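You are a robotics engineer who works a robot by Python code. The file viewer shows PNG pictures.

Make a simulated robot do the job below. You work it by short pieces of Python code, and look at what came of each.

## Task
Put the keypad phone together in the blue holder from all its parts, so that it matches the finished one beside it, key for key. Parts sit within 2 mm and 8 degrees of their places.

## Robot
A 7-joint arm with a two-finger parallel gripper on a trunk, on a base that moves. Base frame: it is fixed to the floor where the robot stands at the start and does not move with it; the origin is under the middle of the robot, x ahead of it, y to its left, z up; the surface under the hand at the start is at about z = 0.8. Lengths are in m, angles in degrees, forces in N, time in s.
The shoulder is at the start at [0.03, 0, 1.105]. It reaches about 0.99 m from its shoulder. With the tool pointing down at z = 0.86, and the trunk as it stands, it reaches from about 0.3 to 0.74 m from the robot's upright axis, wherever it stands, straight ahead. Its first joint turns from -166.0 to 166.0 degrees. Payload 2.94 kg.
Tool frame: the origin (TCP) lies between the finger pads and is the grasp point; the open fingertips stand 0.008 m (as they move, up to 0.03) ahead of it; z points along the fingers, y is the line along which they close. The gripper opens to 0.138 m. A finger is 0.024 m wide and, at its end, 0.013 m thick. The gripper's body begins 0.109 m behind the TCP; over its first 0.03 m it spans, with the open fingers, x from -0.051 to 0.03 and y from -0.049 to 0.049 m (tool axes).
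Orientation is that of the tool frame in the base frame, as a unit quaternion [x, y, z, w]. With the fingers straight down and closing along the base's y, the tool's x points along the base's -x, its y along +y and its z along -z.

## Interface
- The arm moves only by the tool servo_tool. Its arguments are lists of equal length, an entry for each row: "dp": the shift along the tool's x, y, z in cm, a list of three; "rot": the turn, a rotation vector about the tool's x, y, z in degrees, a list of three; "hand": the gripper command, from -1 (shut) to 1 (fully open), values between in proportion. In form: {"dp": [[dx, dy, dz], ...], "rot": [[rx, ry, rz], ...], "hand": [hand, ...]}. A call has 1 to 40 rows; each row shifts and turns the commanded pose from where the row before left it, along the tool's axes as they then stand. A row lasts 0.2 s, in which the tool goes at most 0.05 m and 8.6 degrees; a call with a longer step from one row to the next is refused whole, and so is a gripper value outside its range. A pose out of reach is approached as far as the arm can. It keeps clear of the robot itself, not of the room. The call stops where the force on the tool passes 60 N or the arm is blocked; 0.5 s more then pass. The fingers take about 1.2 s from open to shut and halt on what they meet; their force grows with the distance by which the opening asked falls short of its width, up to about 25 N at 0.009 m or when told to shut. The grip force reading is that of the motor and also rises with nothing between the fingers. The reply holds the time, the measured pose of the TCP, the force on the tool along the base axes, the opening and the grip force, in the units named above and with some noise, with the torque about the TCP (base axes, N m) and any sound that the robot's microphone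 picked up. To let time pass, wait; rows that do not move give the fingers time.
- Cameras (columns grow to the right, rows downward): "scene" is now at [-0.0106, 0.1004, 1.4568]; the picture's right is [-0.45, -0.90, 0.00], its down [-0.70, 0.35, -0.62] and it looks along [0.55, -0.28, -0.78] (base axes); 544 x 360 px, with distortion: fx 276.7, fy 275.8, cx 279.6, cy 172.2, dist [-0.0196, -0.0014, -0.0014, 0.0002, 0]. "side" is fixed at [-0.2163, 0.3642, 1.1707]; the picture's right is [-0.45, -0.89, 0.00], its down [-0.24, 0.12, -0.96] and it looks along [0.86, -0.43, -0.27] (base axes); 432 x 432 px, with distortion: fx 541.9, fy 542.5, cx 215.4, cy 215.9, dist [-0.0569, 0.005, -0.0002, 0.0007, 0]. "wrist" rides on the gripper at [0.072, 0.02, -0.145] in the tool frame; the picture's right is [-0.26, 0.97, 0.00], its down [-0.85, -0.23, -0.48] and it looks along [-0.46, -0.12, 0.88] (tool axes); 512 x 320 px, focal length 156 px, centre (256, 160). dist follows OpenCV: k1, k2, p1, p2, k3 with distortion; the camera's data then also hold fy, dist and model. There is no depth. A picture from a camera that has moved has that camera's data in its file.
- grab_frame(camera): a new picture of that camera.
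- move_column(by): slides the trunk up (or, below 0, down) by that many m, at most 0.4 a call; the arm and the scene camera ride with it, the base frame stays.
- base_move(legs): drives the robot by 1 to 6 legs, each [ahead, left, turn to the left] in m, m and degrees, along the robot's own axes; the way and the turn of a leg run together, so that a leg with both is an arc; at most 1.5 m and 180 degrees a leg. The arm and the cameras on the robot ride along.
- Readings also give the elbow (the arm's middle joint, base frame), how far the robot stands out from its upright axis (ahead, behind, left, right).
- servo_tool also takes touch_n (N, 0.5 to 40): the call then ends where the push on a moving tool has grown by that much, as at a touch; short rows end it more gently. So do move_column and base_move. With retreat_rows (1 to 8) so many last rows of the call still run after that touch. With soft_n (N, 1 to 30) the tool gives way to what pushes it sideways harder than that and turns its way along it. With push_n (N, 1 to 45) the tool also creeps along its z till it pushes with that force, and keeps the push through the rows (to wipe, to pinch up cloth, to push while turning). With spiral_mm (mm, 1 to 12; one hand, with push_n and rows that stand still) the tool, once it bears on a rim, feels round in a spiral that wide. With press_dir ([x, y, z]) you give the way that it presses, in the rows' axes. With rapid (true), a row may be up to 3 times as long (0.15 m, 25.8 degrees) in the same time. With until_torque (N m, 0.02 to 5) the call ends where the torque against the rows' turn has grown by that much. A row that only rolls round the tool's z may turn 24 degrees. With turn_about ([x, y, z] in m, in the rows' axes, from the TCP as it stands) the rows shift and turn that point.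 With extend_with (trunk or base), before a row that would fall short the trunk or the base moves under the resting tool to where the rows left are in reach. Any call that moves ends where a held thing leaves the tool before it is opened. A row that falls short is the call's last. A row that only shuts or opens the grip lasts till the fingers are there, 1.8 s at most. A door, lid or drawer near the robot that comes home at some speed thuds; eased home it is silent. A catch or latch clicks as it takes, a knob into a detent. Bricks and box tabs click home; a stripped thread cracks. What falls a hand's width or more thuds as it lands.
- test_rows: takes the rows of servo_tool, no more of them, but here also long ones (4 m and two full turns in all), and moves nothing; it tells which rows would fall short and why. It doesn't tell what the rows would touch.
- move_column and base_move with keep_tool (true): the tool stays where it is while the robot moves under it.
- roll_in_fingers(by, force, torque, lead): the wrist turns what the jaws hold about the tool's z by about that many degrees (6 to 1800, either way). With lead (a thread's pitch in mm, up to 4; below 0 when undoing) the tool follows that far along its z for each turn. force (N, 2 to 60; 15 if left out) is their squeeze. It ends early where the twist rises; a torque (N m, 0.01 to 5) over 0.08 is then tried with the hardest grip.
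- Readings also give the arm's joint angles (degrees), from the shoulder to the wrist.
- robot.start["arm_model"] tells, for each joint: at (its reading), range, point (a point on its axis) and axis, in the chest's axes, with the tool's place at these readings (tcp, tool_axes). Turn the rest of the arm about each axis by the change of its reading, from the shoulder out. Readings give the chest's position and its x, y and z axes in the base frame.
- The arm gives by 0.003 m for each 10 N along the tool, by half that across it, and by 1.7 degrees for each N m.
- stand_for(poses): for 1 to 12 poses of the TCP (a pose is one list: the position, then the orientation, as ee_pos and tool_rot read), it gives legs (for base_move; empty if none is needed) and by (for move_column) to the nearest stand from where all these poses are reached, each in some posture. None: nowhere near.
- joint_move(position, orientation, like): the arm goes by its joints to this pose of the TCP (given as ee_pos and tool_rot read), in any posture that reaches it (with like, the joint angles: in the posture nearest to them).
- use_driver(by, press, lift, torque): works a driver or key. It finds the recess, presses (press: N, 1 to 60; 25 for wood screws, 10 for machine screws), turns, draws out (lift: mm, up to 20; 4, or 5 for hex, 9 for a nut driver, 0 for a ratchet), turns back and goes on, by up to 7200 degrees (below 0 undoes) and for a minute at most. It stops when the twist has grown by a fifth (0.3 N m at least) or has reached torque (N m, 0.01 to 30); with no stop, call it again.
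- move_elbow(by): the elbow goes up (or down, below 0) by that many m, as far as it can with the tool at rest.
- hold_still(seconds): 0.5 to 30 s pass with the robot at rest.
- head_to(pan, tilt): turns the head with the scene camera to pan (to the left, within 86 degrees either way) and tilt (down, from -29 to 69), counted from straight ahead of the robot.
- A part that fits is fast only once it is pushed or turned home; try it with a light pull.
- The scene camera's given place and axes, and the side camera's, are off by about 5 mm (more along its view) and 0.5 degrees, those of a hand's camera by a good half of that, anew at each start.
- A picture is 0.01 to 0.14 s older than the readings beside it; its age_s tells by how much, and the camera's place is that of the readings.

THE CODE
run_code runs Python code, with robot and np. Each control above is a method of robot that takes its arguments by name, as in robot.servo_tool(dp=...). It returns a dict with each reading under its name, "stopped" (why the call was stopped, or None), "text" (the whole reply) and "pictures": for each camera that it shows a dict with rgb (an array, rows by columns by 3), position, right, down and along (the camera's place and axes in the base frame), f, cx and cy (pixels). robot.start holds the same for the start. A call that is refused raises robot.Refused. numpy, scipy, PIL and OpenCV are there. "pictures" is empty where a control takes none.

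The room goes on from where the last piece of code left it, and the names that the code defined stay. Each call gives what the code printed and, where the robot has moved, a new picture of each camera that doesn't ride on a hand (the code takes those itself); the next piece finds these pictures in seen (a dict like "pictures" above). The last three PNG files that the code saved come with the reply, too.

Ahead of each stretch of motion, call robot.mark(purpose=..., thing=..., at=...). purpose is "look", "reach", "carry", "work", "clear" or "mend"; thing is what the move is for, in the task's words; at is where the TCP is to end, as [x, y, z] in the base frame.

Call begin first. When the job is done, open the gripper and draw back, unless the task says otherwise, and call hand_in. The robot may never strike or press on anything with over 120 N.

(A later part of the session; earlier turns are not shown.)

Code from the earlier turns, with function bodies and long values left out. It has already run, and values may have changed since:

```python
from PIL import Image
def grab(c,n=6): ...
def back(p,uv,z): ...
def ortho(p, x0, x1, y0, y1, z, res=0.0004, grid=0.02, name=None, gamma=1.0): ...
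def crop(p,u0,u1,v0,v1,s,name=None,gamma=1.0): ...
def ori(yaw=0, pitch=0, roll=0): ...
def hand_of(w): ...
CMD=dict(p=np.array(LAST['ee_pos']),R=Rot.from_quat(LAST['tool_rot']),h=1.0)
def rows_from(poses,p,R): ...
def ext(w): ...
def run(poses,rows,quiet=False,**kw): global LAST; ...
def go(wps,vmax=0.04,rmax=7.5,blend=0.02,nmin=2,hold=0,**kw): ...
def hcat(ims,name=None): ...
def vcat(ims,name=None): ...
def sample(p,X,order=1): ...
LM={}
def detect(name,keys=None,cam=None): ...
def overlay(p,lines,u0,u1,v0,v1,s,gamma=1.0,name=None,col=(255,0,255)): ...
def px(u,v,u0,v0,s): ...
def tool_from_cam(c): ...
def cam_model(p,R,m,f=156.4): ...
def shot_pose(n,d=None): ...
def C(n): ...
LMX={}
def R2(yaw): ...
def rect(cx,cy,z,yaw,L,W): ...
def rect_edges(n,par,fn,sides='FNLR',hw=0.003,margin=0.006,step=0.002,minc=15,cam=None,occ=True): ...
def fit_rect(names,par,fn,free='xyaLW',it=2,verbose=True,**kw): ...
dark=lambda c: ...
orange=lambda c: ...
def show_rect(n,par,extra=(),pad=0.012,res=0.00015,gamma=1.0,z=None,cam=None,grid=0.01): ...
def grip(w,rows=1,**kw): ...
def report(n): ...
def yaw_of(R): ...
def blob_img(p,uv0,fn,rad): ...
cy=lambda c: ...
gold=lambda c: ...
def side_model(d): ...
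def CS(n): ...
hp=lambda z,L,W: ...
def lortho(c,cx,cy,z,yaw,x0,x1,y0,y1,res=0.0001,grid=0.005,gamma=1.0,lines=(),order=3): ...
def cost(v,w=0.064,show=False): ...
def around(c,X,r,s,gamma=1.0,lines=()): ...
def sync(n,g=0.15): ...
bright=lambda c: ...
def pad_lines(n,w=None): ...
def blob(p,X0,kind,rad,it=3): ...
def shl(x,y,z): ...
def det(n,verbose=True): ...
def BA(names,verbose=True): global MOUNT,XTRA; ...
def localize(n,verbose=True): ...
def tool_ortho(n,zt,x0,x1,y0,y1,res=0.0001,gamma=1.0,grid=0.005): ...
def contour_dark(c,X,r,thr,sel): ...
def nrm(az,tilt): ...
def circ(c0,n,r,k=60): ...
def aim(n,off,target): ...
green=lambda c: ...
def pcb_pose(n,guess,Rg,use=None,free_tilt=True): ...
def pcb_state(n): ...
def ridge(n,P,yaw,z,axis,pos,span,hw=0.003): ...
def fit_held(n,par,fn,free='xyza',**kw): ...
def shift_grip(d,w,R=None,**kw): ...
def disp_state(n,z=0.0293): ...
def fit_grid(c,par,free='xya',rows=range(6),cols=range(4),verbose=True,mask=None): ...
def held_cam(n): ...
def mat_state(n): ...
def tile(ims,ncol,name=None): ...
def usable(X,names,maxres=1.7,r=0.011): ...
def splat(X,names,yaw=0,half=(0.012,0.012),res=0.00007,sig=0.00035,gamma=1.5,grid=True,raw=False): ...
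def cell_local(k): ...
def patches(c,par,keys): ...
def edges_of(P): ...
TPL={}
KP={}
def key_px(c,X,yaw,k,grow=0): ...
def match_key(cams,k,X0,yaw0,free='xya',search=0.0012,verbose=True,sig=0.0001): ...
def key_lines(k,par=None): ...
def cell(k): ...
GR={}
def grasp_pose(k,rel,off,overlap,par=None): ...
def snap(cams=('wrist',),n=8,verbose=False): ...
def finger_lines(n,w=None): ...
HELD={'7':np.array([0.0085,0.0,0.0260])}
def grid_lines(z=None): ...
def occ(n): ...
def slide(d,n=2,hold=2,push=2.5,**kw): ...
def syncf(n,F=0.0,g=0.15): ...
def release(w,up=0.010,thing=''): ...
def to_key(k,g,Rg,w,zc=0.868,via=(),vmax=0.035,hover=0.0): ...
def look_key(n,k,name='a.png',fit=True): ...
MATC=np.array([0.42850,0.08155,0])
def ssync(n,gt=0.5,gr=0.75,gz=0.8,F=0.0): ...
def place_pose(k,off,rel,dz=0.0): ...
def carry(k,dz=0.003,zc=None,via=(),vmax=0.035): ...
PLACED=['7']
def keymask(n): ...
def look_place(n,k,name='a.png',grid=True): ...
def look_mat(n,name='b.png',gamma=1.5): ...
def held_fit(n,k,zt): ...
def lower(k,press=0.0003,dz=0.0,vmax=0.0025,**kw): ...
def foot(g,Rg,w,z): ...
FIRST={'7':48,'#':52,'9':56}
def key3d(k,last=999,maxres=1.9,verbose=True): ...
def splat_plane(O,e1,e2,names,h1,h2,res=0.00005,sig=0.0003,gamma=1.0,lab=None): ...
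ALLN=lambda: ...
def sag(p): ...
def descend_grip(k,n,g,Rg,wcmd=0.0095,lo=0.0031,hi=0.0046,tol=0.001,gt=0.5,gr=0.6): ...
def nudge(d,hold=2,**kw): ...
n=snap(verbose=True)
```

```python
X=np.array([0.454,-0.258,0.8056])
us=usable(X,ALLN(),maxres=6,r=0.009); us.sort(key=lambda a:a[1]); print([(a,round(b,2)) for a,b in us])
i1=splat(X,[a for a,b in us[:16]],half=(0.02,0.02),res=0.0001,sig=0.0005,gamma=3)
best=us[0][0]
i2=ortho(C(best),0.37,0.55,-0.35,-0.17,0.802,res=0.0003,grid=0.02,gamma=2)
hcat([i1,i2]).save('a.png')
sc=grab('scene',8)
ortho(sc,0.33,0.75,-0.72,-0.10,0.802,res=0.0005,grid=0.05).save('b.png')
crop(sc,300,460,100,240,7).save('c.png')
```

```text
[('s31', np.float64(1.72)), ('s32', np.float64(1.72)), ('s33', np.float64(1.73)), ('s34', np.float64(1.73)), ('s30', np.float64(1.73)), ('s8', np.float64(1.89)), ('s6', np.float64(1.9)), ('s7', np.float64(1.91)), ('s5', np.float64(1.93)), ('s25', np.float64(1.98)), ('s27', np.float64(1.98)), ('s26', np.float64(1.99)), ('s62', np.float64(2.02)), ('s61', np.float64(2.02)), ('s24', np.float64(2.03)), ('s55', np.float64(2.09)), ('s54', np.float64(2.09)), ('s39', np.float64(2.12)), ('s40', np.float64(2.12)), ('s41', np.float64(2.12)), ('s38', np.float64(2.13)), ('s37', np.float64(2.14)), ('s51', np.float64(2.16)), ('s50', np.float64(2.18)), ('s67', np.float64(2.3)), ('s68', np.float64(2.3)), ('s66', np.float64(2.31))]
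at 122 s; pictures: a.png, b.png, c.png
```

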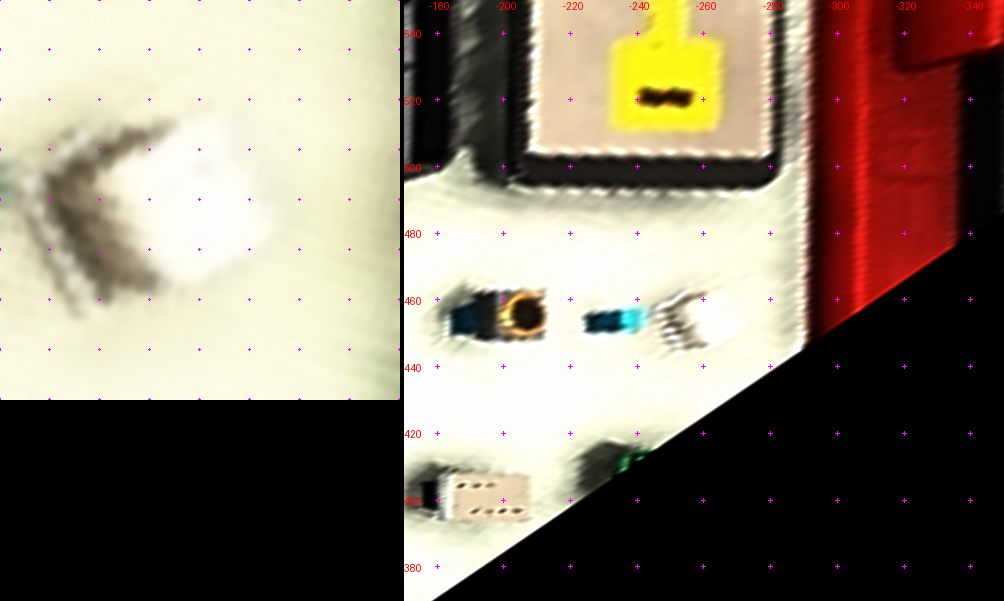

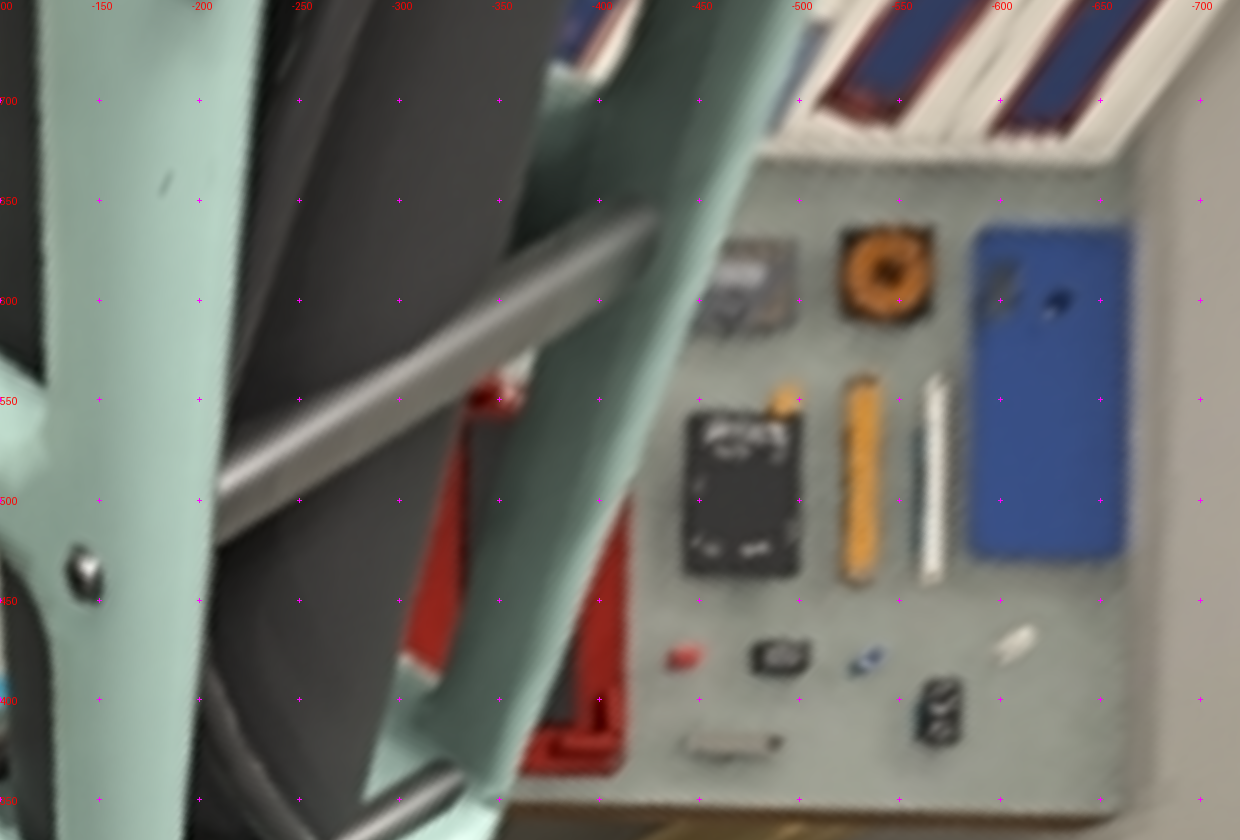

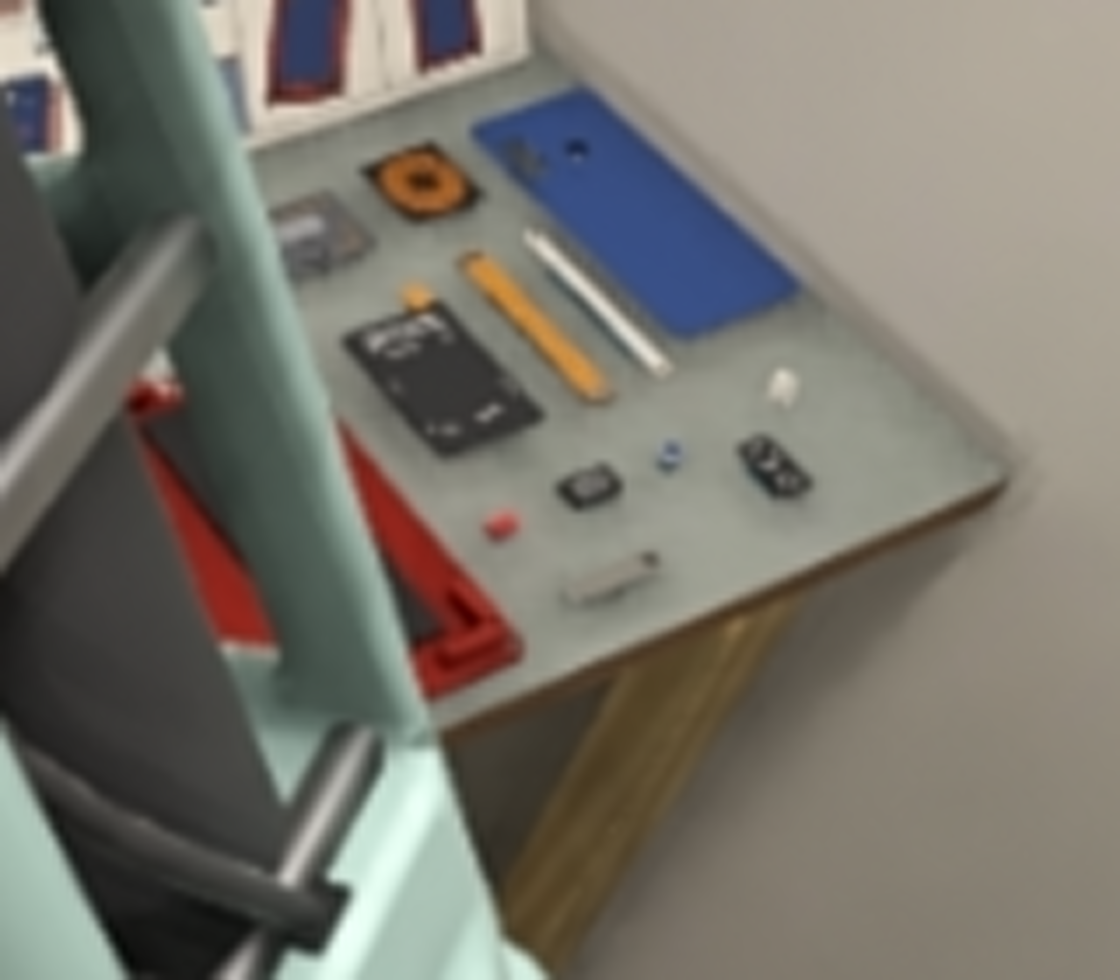

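```python
ssync('s68'); PLACED.append('*'); FIRST['*']=69
release(0.018,thing='key *')
robot.mark(purpose='reach',thing='key near the red holder',at=[0.454,-0.258,0.831])
p0=CMD['p'].copy(); t=np.array([0.466,-0.224,0.860])
r=go([(np.r_[p0[:2],0.874],None,None),(t+[-0.01,0.04,0.012],ori(-13),hand_of(0.020)),(t,ori(-15),hand_of(0.020))],vmax=0.042,blend=0.012,quiet=True)
n=snap(verbose=True)
overlay(C(n),[],0,512,0,320,2.5,gamma=1.6).save('c.png')
hcat([ortho(C(n),0.41,0.50,-0.30,-0.21,0.8056,res=0.00013,grid=0.01,gamma=1.5),lortho(C(n),0.454,-0.257,0.8056,0,-0.015,0.015,-0.015,0.015,res=0.00005,gamma=1.5)]).save('a.png')
```

```text
err xyz [-0.02 -0.27  0.13] rad/tan -0.16 -0.23 [-0.    0.13 -0.2 ]
t=123.1 rows=1 ee=[0.3973, 0.0993, 0.8525] err_mm=[0.3 0.4 0.1] err_deg=[-0.13  0.12 -0.21] F=[0.1, -0.1, 0.9] T=[0.0, 0.02, 0.01] w=0.0177 gf=0.1 stop=None mean force: [-0.09, -0.08, 0.23] joints allow a turn about the tool's z of: [200.0, -270.0]
t=125.9 rows=11 ee=[0.4667, -0.2234, 0.8598] err_mm=[ 0.7  0.6 -0.2] err_deg=[-0.1   0.13  0.41] F=[-0.4, -0.4, 0.6] T=[0.06, 0.03, -0.03] w=0.0196 gf=0.0 stop=None joints allow a turn about the tool's z of: [240.0, -220.0]
loc s69 17 med px 0.08 [-1.93  0.79  0.66] [ 0.04 -0.06  0.08]
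s69 vision [ 466.81 -222.83  859.94] [  0.01   0.14 -14.6 ] | cam reading [ 468.74 -223.62  859.28] [ -0.04   0.2  -14.68] | ee [ 466.7 -223.4  859.8] [ -0.11   0.11 -14.59]
at 126 s; pictures: scene, side, c.png, a.png
```

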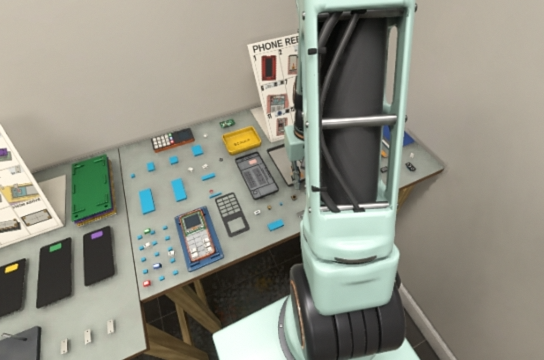

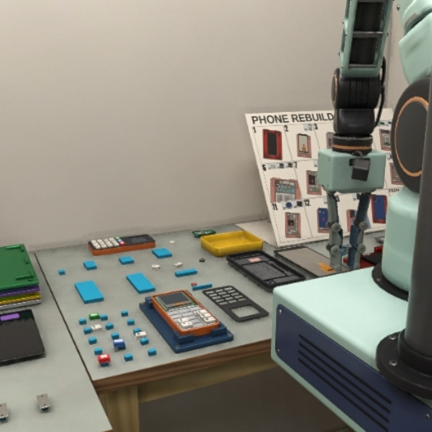

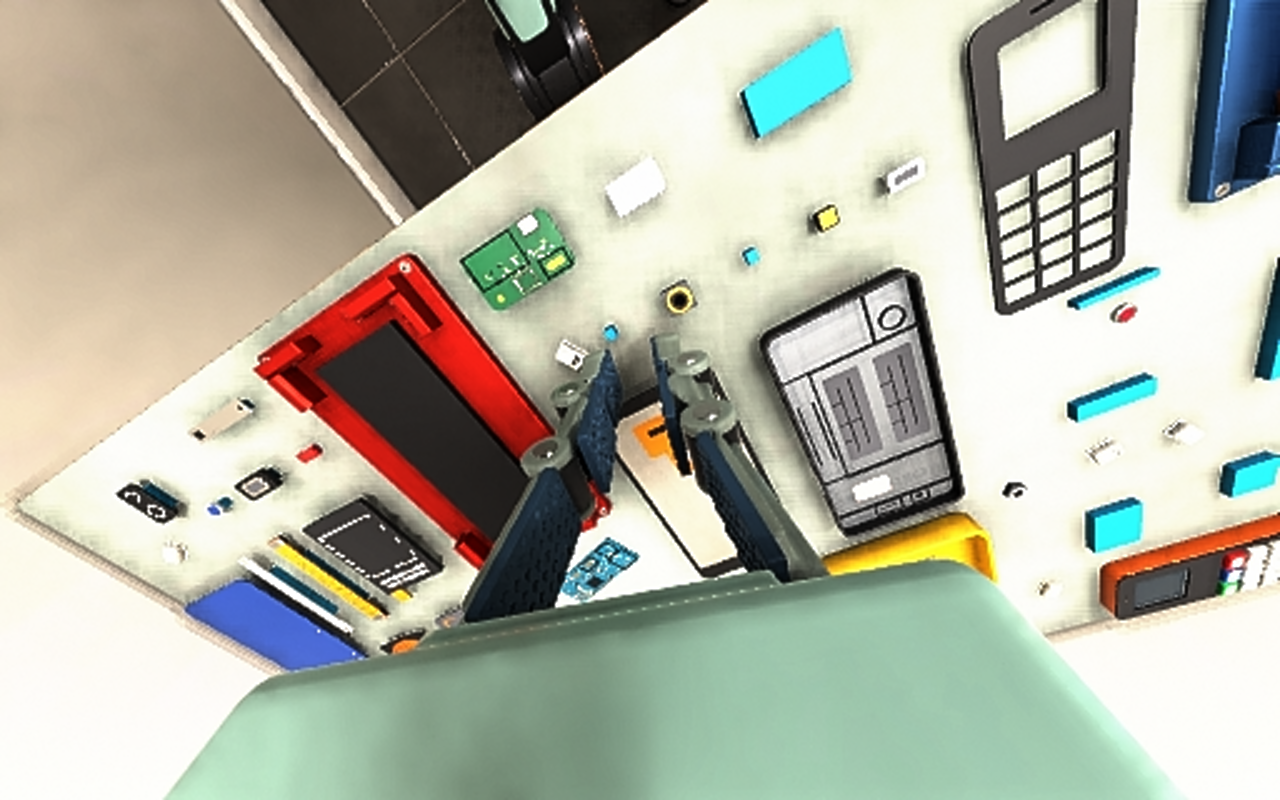

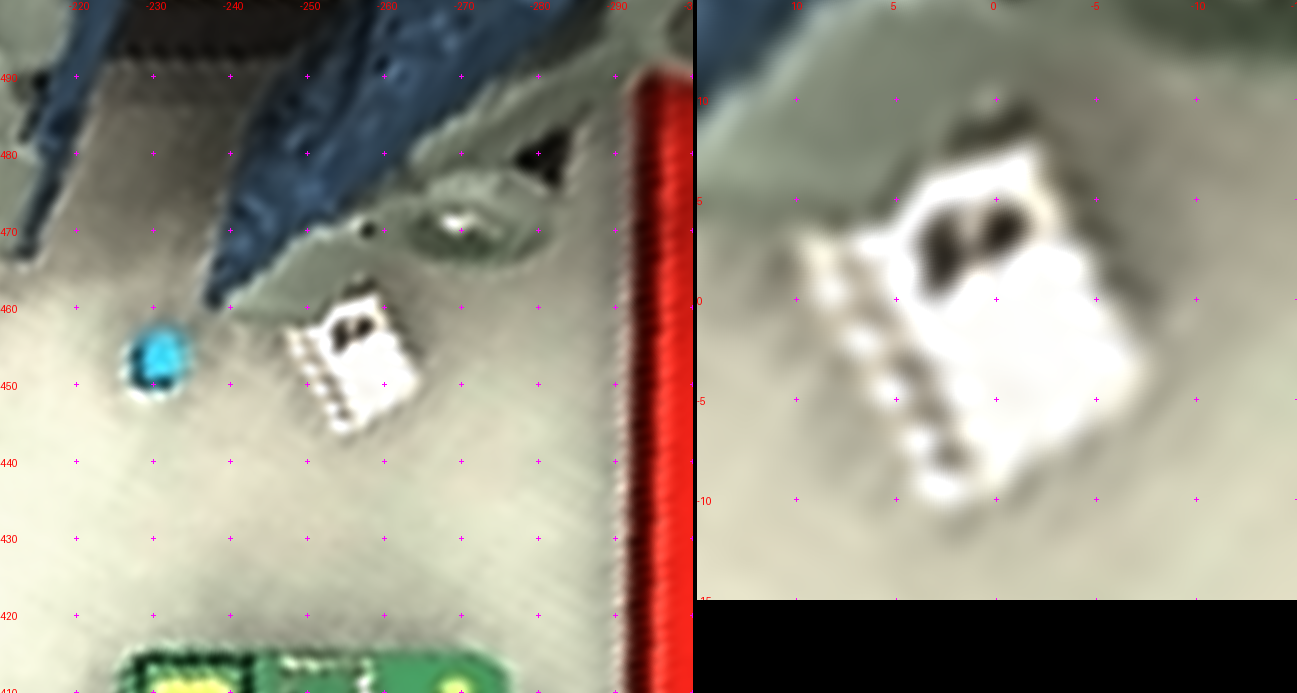

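```python
for k in('3','4'):
    for y0 in(-60,):
        q,e=match_key([C('s69')],k,[0.4535,-0.2578,0.8056],y0,search=0.0012)
ims=[lortho(C('s69'),0.4535,-0.2578,0.8056,-60,-0.008,0.008,-0.01,0.01,res=0.00005,gamma=1.0)]
for k in('3','4'): ims.append(Image.fromarray((255-255*TPL[k][::-1,::-1]/TPL[k].max()).astype(np.uint8)).convert('RGB').resize((400,320)))
XO=back(C('s69'),np.array([173/2.5,551/2.5]),0.8045); print(XO)
hcat(ims+[lortho(C('s69'),XO[0],XO[1],0.8045,0,-0.02,0.02,-0.02,0.02,res=0.000125,gamma=2.5)]).save('a.png')
```

```text
3 [ 454.5  -256.97  805.6 ] yaw -63.5 rms 0.69 views 1
4 [ 454.33 -257.26  805.6 ] yaw -63.0 rms 0.18 views 1
[ 0.4347066  -0.59677558  0.8045    ]
at 126 s; pictures: a.png
```

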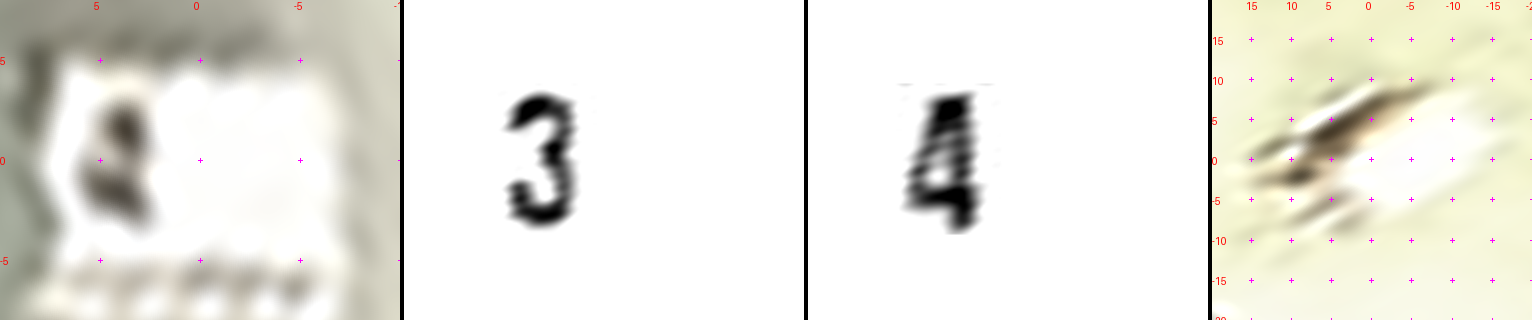

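```python
KP['4']=np.array([0.45433,-0.25726,0.80555,-61.3])
g,Rg=grasp_pose('4',0,(0.006,0),0.0039)
robot.mark(purpose='reach',thing='key 4',at=g.tolist())
ssync('s69',gt=0.5,gr=0.6)
r=go([(g+[0,0,0.012],Rg,None),(g,Rg,None)],vmax=0.012,blend=0.005,quiet=True)
def check_grip(k,wcmd=0.0095,lo=0.0031,hi=0.0045,want=0.0038,tol=0.001):
    n=snap(verbose=True); look_key(n,k,fit=False)
    p,R=shot_pose(n); q,e=match_key([C(n)],k,KP[k][:3],KP[k][3]); X=q[:3] if e<0.6 else KP[k][:3]
    o=R.inv().apply(X-p); ov=ext(GR[k]['w'])+0.0002-o[2]; print('in tool',(o*1000).round(2),'overlap',round(ov*1000,2))
    if abs(o[1])>0.0017 or abs(ov-want)>0.0022: return n,None,False
    KP[k][:2]=X[:2]; ssync(n)
    d=np.zeros(3)
    if not lo<ov<hi: d[2]=np.sign(ov-want)*max(0.0007,0.8*abs(ov-want))
    if abs(o[1])>tol: d+=R.apply([0,0.7*o[1],0])
    r=shift_grip(d,wcmd) if d.any() else grip(wcmd)
    n=snap(verbose=True); look_key(n,k,fit=False); o=held_fit(n,k,KP[k][2]); HELD[k]=np.array([o[0],0.0001,o[2]])
    return n,r,abs(r['grip_width']-GR[k]['w'])<0.0007 and r['gripper_force']>8
n,r,ok=check_grip('4'); print(ok)
```

```text
err xyz [ 0.81  1.17 -0.06] rad/tan 0.3 1.39 [0.03 0.14 0.4 ]
t=128.2 rows=10 ee=[0.4582, -0.2639, 0.831] err_mm=[ 1.  -1.4  0.2] err_deg=[ 0.14 -0.22  0.12] F=[-0.2, 0.3, 0.6] T=[-0.03, 0.02, 0.0] w=0.0196 gf=0.0 stop=None joints allow a turn about the tool's z of: [200.0, -260.0]
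no landmarks
no landmarks
s70 vision [ 457.86 -262.33  831.73] [  0.26   0.04 -61.39] | cam reading [ 457.86 -262.33  831.73] [  0.26   0.04 -61.39] | ee [ 458.2 -263.9  831. ] [  0.24  -0.12 -61.18]
KP in tool [ 6.07 -0.76 26.19] overlap 2.93
4 [ 453.69 -257.98  805.55] yaw -62.1 rms 0.31 views 1
in tool [ 5.74 -1.67 26.19] overlap 2.92
err xyz [0.65 0.19 0.97] rad/tan 0.48 0.48 [ 0.24 -0.09 -0.09]
t=129.3 rows=2 ee=[0.4577, -0.2635, 0.8307] err_mm=[ 1.2 -0.5 -0. ] err_deg=[ 0.1  -0.2   0.13] F=[0.7, -0.8, -0.3] T=[-0.01, 0.0, 0.03] w=0.0139 gf=10.7 stop=None joints allow a turn about the tool's z of: [200.0, -260.0]
no landmarks
no landmarks
s71 vision [ 456.92 -262.75  829.87] [  0.3   -0.04 -61.36] | cam reading [ 456.92 -262.75  829.87] [  0.3   -0.04 -61.36] | ee [ 457.7 -263.5  830.7] [  0.24  -0.12 -61.18]
KP in tool [ 5.69 -0.65 24.33] overlap 4.78
4 [ 454.44 -257.76  805.55] yaw -61.5 rms 0.33 views 1
in tool [ 5.52  0.11 24.33]
True
at 129 s; pictures: scene, side, a.png
```

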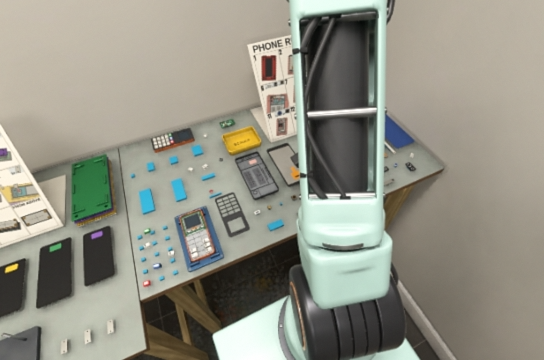

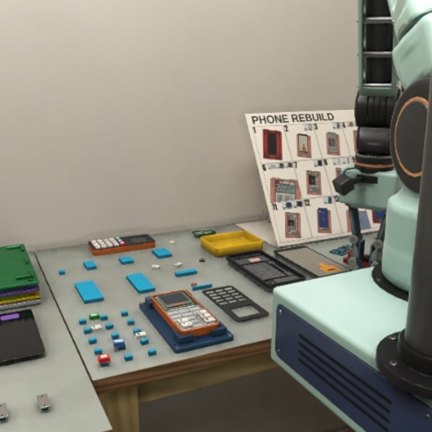

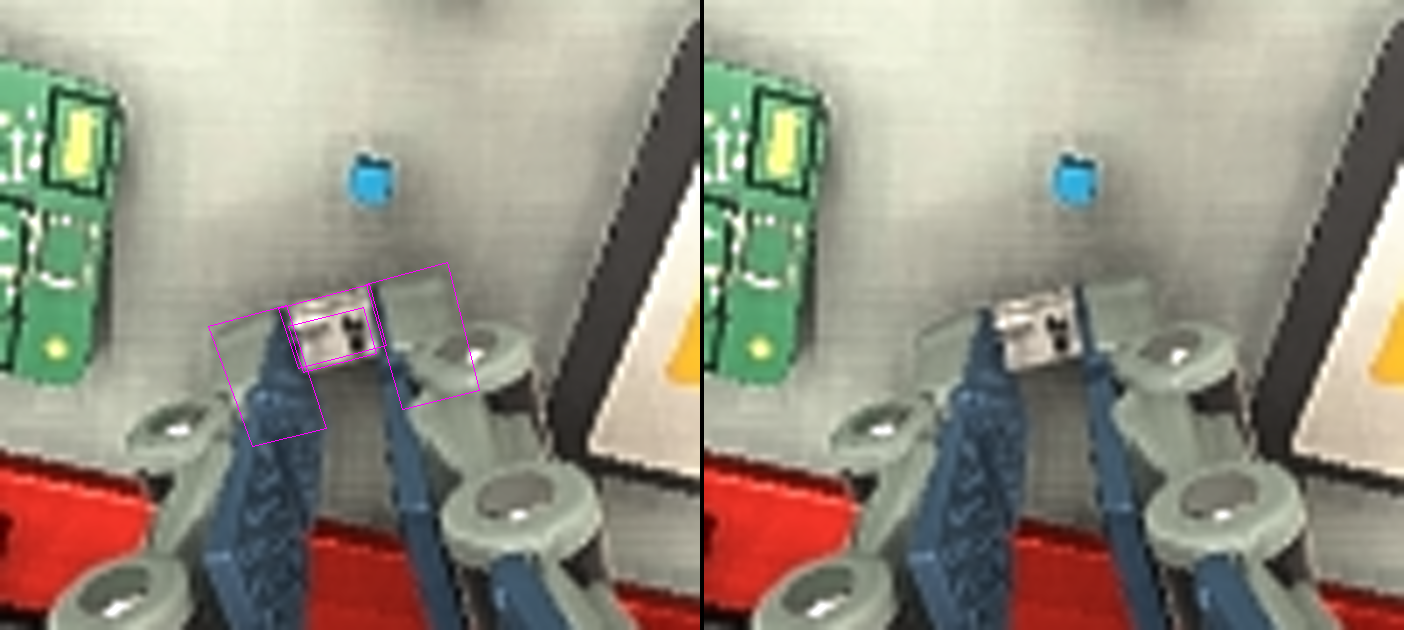

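```python
print(LM['stA'],LM['st01'],LM['ho00'])
hcat([crop(C('s69'),0,512,0,320,1.4,gamma=1.5),crop(C('s71'),0,512,0,320,1.4,gamma=1.5)]).save('a.png')
```

```text
('stand', array([0.63423854, 0.00036041, 0.8058    ]), 0.025) ('stand', array([0.39348862, 0.18526759, 0.80579532]), 0.0095) ('hole', array([ 0.49102225, -0.00248761,  0.800695  ]), 0.008)
at 129 s; pictures: a.png
```

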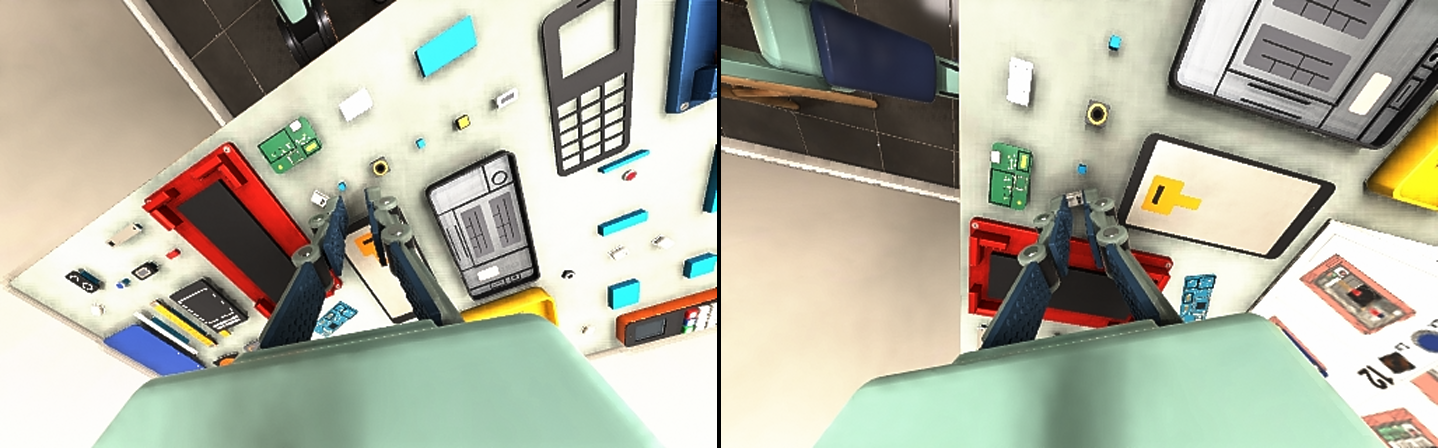

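```python
for nm,uv in (('stE',(611/2.5,331/2.5)),('stF',(751/2.5,256/2.5))):
    X=back(C('s69'),np.array(uv),0.8058); b=blob(C('s69'),X,'stand',0.006); print(nm,b); LM[nm]=('stand',b[0],0.006); LMX[nm]=b[0].copy()
for m in('s70','s71'): det(m,True)
o=held_fit('s71','4',0.80555); HELD['4']=np.array([o[0],0.0001,o[2]])
ssync('s71'); r=carry('4',dz=0.004,vmax=0.042); n=snap(verbose=True); look_place(n,'4','b.png')
```

```text
stE (array([ 0.4537448, -0.2311774,  0.8058   ]), np.float32(28.00668))
stF (array([ 0.45507377, -0.15114407,  0.8058    ]), np.float32(30.410013))
loc s70 2 med px 0.04 [ 0.6   0.07 -0.47] [-0.01 -0.    0.03]
s70 vision [ 458.47 -262.26  831.25] [  0.26   0.04 -61.36] | cam reading [ 457.86 -262.33  831.73] [  0.26   0.04 -61.39] | ee [ 458.2 -263.9  831. ] [  0.24  -0.12 -61.18]
loc s71 2 med px 0.08 [0.15 0.14 0.34] [ 0.   -0.    0.06]
s71 vision [ 457.07 -262.61  830.21] [  0.3   -0.04 -61.3 ] | cam reading [ 456.92 -262.75  829.87] [  0.3   -0.04 -61.36] | ee [ 457.7 -263.5  830.7] [  0.24  -0.12 -61.18]
4 [ 454.61 -257.75  805.55] yaw -61.7 rms 0.33 views 1
in tool [ 5.39  0.06 24.67]
err xyz [ 0.61  0.43 -0.52] rad/tan 0.33 0.66 [ 0.19 -0.16  0.01]
t=132.2 rows=12 ee=[0.4338, 0.0979, 0.8566] err_mm=[-0.4 -0.4 -0.1] err_deg=[ 0.    0.   -0.18] F=[0.0, 0.1, 0.1] T=[-0.02, -0.01, 0.02] w=0.0139 gf=9.8 stop=None joints allow a turn about the tool's z of: [200.0, -260.0]
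loc s72 11 med px 0.05 [ 0.16 -0.38 -0.83] [ 0.02 -0.    0.11]
s72 vision [433.85  98.11 855.54] [ 0.1  -0.08 -1.26] | cam reading [433.69  98.49 856.36] [ 0.08 -0.07 -1.36] | ee [433.8  97.9 856.6] [ 0.    0.   -1.26]
grid [428.03  81.56 821.7 ] -1.08 n 1 0 mad 0.0
   7 [ 0.16 -0.46] 0.5 0.17;   # [-0.26  0.04] -1.7 0.48;   9 [0.27 0.14] 0.6 0.18;   * [ 0.48 -0.21] 7.3 0.29;
held 4 fit in tool [ 5.37  0.02 24.67] yaw -2.3 rms 0.3 | model minus cell [-0.33 -0.17  3.06]
at 132 s; pictures: scene, side, b.png
```

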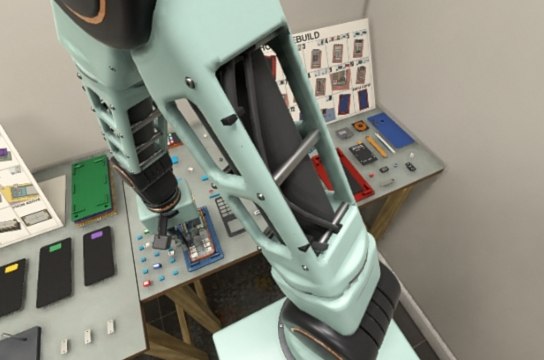

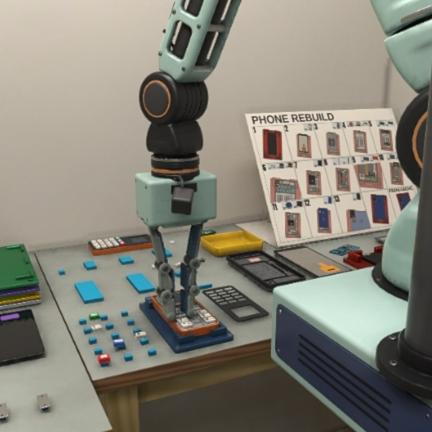

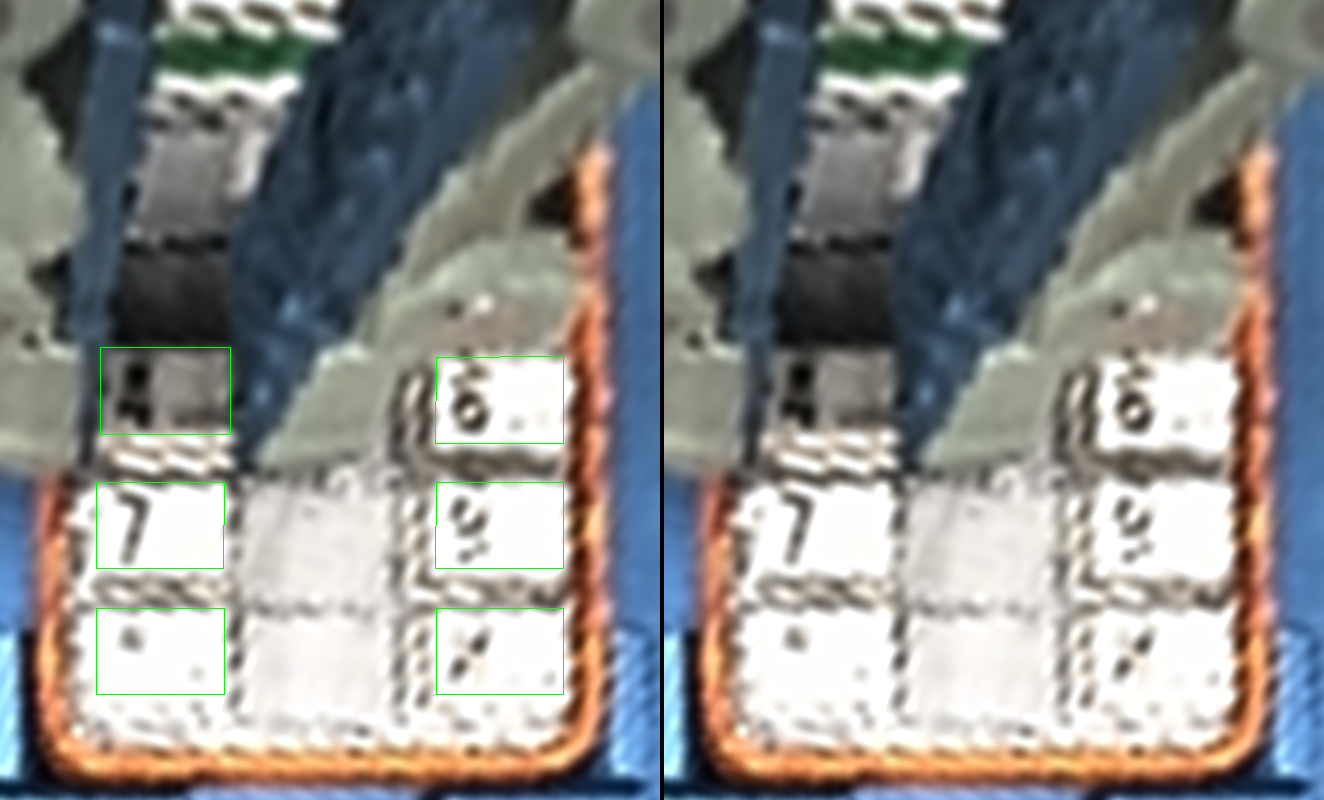

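```python
MATC[1]=0.08145
ssync('s72')
r=lower('4',press=0.0004)
n=snap(verbose=True); look_place(n,'4')
```

```text
err xyz [-0.36 -0.23 -1.19] rad/tan -0.43 -0.04 [ 0.1  -0.08 -0.18]
t=133.2 rows=5 ee=[0.4357, 0.0978, 0.8524] err_mm=[ 1.5 -0.4  0.3] err_deg=[-0.02 -0.1  -0.15] F=[1.2, -0.2, 0.2] T=[0.01, 0.03, 0.0] w=0.0139 gf=10.1 stop=None mean force: [-0.42, 0.06, 0.31] joints allow a turn about the tool's z of: [200.0, -260.0]
loc s73 12 med px 0.06 [-0.58 -1.14 -0.54] [ 0.01 -0.02  0.05]
s73 vision [434.77  97.63 852.63] [ 0.14 -0.03 -1.26] | cam reading [435.35  98.77 853.17] [ 0.12 -0.01 -1.31] | ee [435.7  97.8 852.4] [ 0.   -0.11 -1.26]
grid [428.3   81.45 821.7 ] -1.08 n 1 0 mad 0.0
   7 [ 0.22 -0.61] 0.5 0.1;   # [ 0.04 -0.04] -0.7 0.34;   9 [0.47 0.06] 1.0 0.45;   * [-0.69  0.07] -13.0 0.17;
held 4 fit in tool [ 5.4   0.01 24.67] yaw -2.7 rms 0.32 | model minus cell [ 0.58 -0.54  0.16]
at 133 s; pictures: scene, side, a.png
```

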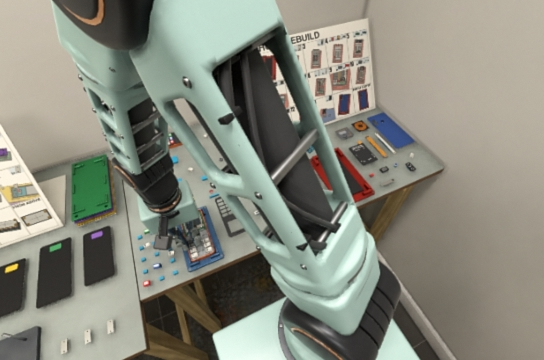

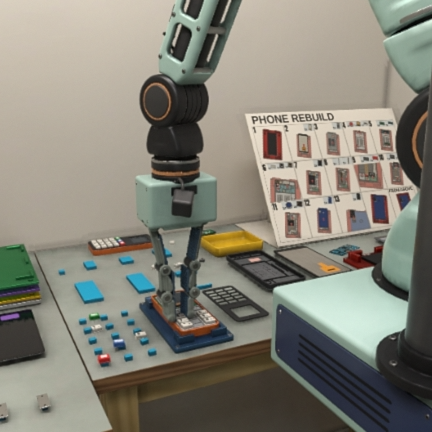

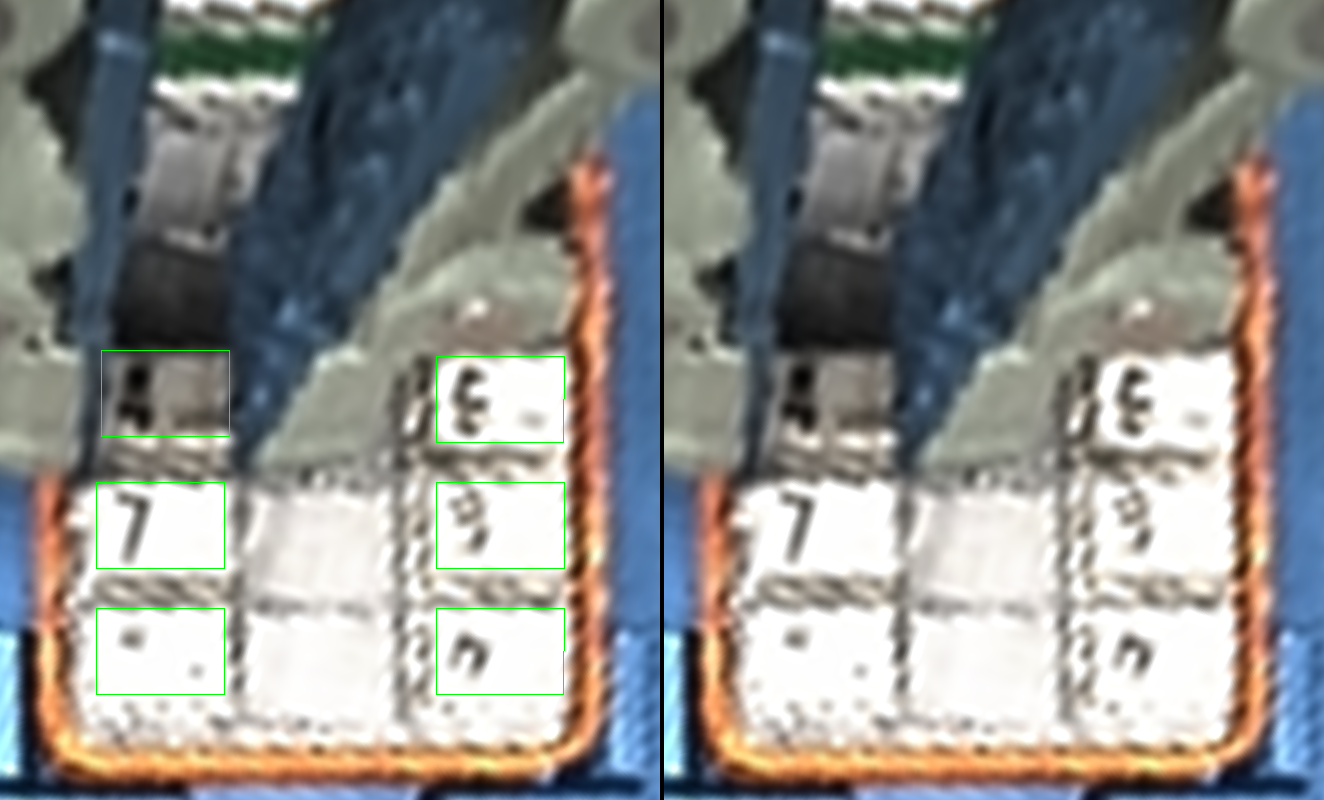

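```python
FIRST['4']=76
ssync('s73')
r=nudge([-0.0003,0.0002,-0.0008])
n=snap(verbose=True); look_place(n,'4')
```

```text
err xyz [ 0.56 -0.62  0.57] rad/tan 0.23 -0.81 [ 0.12 -0.02 -0.15]
t=133.9 rows=3 ee=[0.434, 0.0999, 0.8515] err_mm=[-0.1  1.7 -0.2] err_deg=[ 0.08 -0.1  -0.13] F=[-0.3, 0.4, 0.9] T=[0.06, 0.01, -0.03] w=0.0139 gf=10.3 stop=None mean force: [0.2, -0.05, 0.09] joints allow a turn about the tool's z of: [200.0, -260.0]
loc s74 11 med px 0.06 [-0.69 -0.48 -0.59] [ 0.08 -0.    0.14]
s74 vision [433.87  98.2  851.68] [ 0.13 -0.15 -1.27] | cam reading [434.56  98.67 852.27] [ 0.06 -0.15 -1.41] | ee [434.   99.9 851.5] [ 0.11 -0.11 -1.26]
grid [428.08  81.46 821.7 ] -1.08 n 1 0 mad 0.0
   7 [-0.55 -0.37] -1.4 0.09;   # [-0.28  0.11] 0.4 0.36;   9 [-0.21  0.32] 1.9 0.13;   * [ 0.06 -0.4 ] 12.4 0.04;
held 4 fit in tool [ 5.37  0.02 24.67] yaw -2.3 rms 0.33 | model minus cell [-0.27  0.02 -0.8 ]
at 134 s; pictures: scene, side, a.png
```

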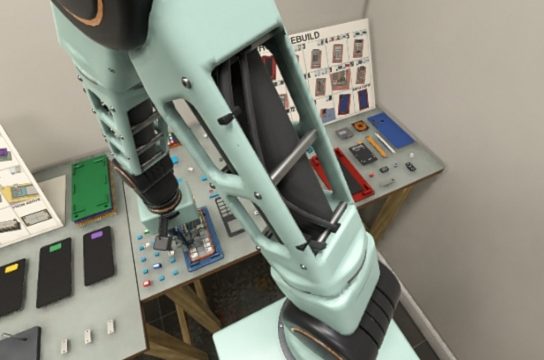

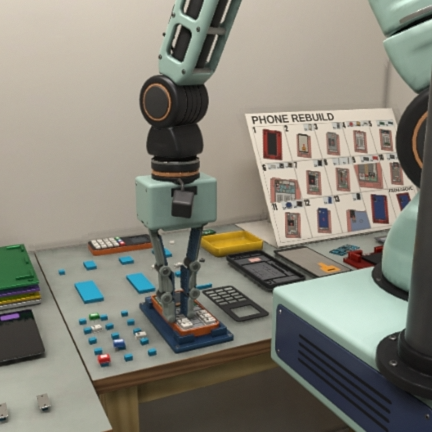

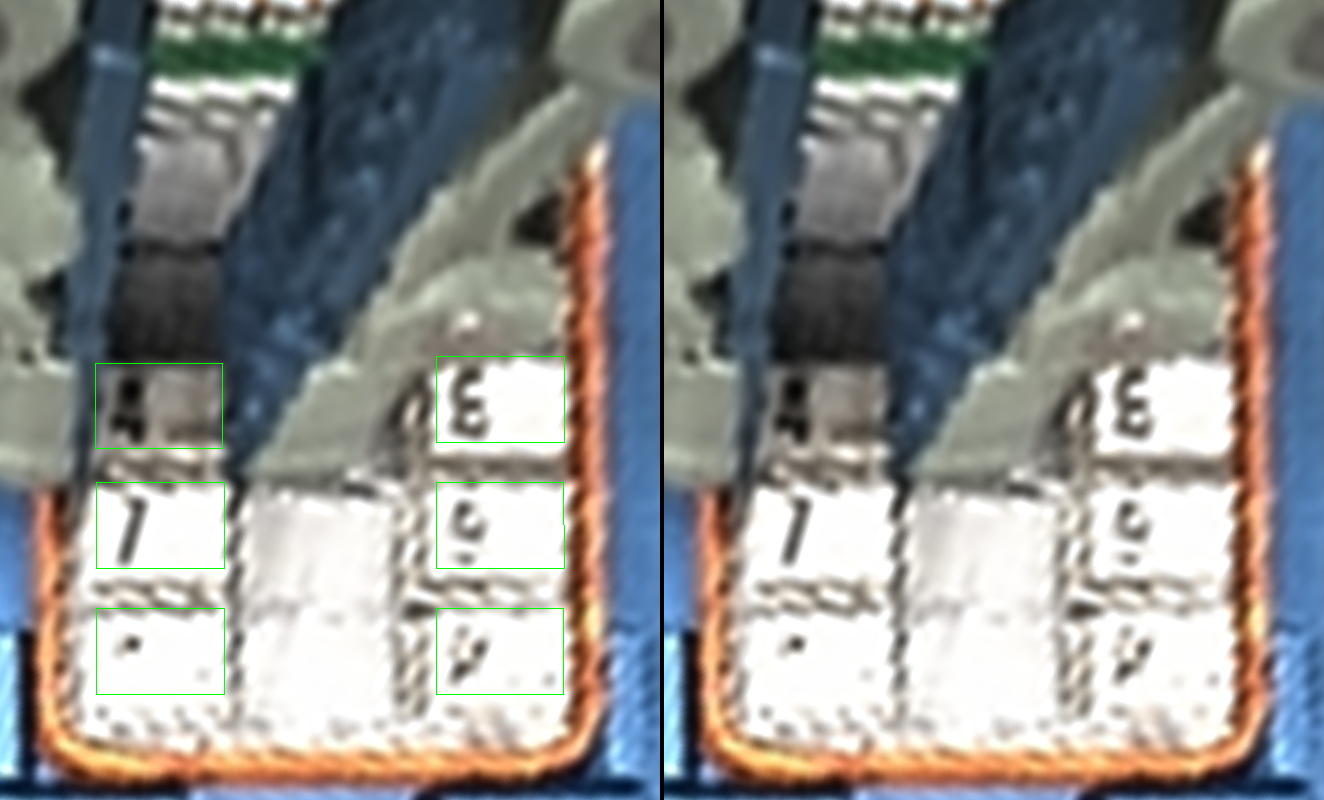

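```python
ssync('s74'); PLACED.append('4'); FIRST['4']=75
release(0.0175,thing='key 4')
q,e=match_key([C(a) for a,b in usable(KP['1'][:3],ALLN(),maxres=1.5,r=0.008)],'1',KP['1'][:3],KP['1'][3],free='xyza')
g,Rg=grasp_pose('1',0,(0.006,0),0.0037); print(g,KP['1'])
r=to_key('1',g,Rg,0.021,hover=0.0003,vmax=0.04)
n,r,ok=check_grip('1'); print(ok)
```

```text
err xyz [-0.25 -0.04  0.02] rad/tan -0.25 0.08 [ 0.1  -0.14 -0.14]
t=134.6 rows=1 ee=[0.4339, 0.1, 0.852] err_mm=[-0.1  1.8  0.3] err_deg=[ 0.06 -0.2   0.46] F=[-0.5, 0.3, 0.8] T=[0.03, 0.03, -0.02] w=0.0175 gf=0.1 stop=None mean force: [0.02, 0.08, 1.53] joints allow a turn about the tool's z of: [200.0, -260.0]
1 [685.28  39.96 805.64] yaw -53.8 rms 0.45 views 7
[0.68882733 0.03489374 0.83096812] [  0.68529137   0.03974112   0.80556602 -53.8908653 ]
t=137.8 rows=11 ee=[0.6892, 0.0353, 0.8314] err_mm=[ 0.4  0.4 -0. ] err_deg=[-0.15 -0.05  0.15] F=[-0.7, 0.3, 0.8] T=[0.0, 0.0, 0.0] w=0.0202 gf=0.1 stop=None joints allow a turn about the tool's z of: [140.0, -270.0]
loc s75 19 med px 0.05 [ 0.17 -0.35 -0.12] [ 0.03 -0.04  0.03]
s75 vision [688.01  35.38 831.61] [  0.07  -0.08 -53.77] | cam reading [687.84  35.73 831.72] [  0.03  -0.05 -53.8 ] | ee [689.2  35.3 831.4] [ -0.12  -0.12 -53.75]
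KP in tool [ 5.14  0.34 26.04] overlap 3.06
1 [685.32  39.65 805.57] yaw -55.0 rms 0.09 views 1
in tool [ 5.06  0.31 26.04] overlap 3.06
err xyz [-0.82  0.49  0.2 ] rad/tan -0.72 0.62 [ 0.03 -0.1   0.12]
t=138.5 rows=2 ee=[0.6898, 0.0354, 0.8303] err_mm=[ 1.3  0.3 -0.5] err_deg=[-0.16 -0.04  0.23] F=[-0.9, 0.1, 0.2] T=[0.0, -0.03, -0.01] w=0.0141 gf=11.1 stop=None joints allow a turn about the tool's z of: [140.0, -270.0]
loc s76 19 med px 0.07 [ 0.33  0.06 -0.27] [ 0.05 -0.11  0.06]
s76 vision [687.98  35.46 830.58] [  0.12  -0.05 -53.76] | cam reading [687.65  35.41 830.85] [  0.03   0.03 -53.82] | ee [689.8  35.4 830.3] [ -0.12  -0.12 -53.64]
KP in tool [ 4.95  0.27 25.02] overlap 4.08
1 [685.11  39.47 805.57] yaw -52.8 rms 0.23 views 1
in tool [ 4.92 -0.   25.02]
True
at 139 s; pictures: scene, side, a.png
```

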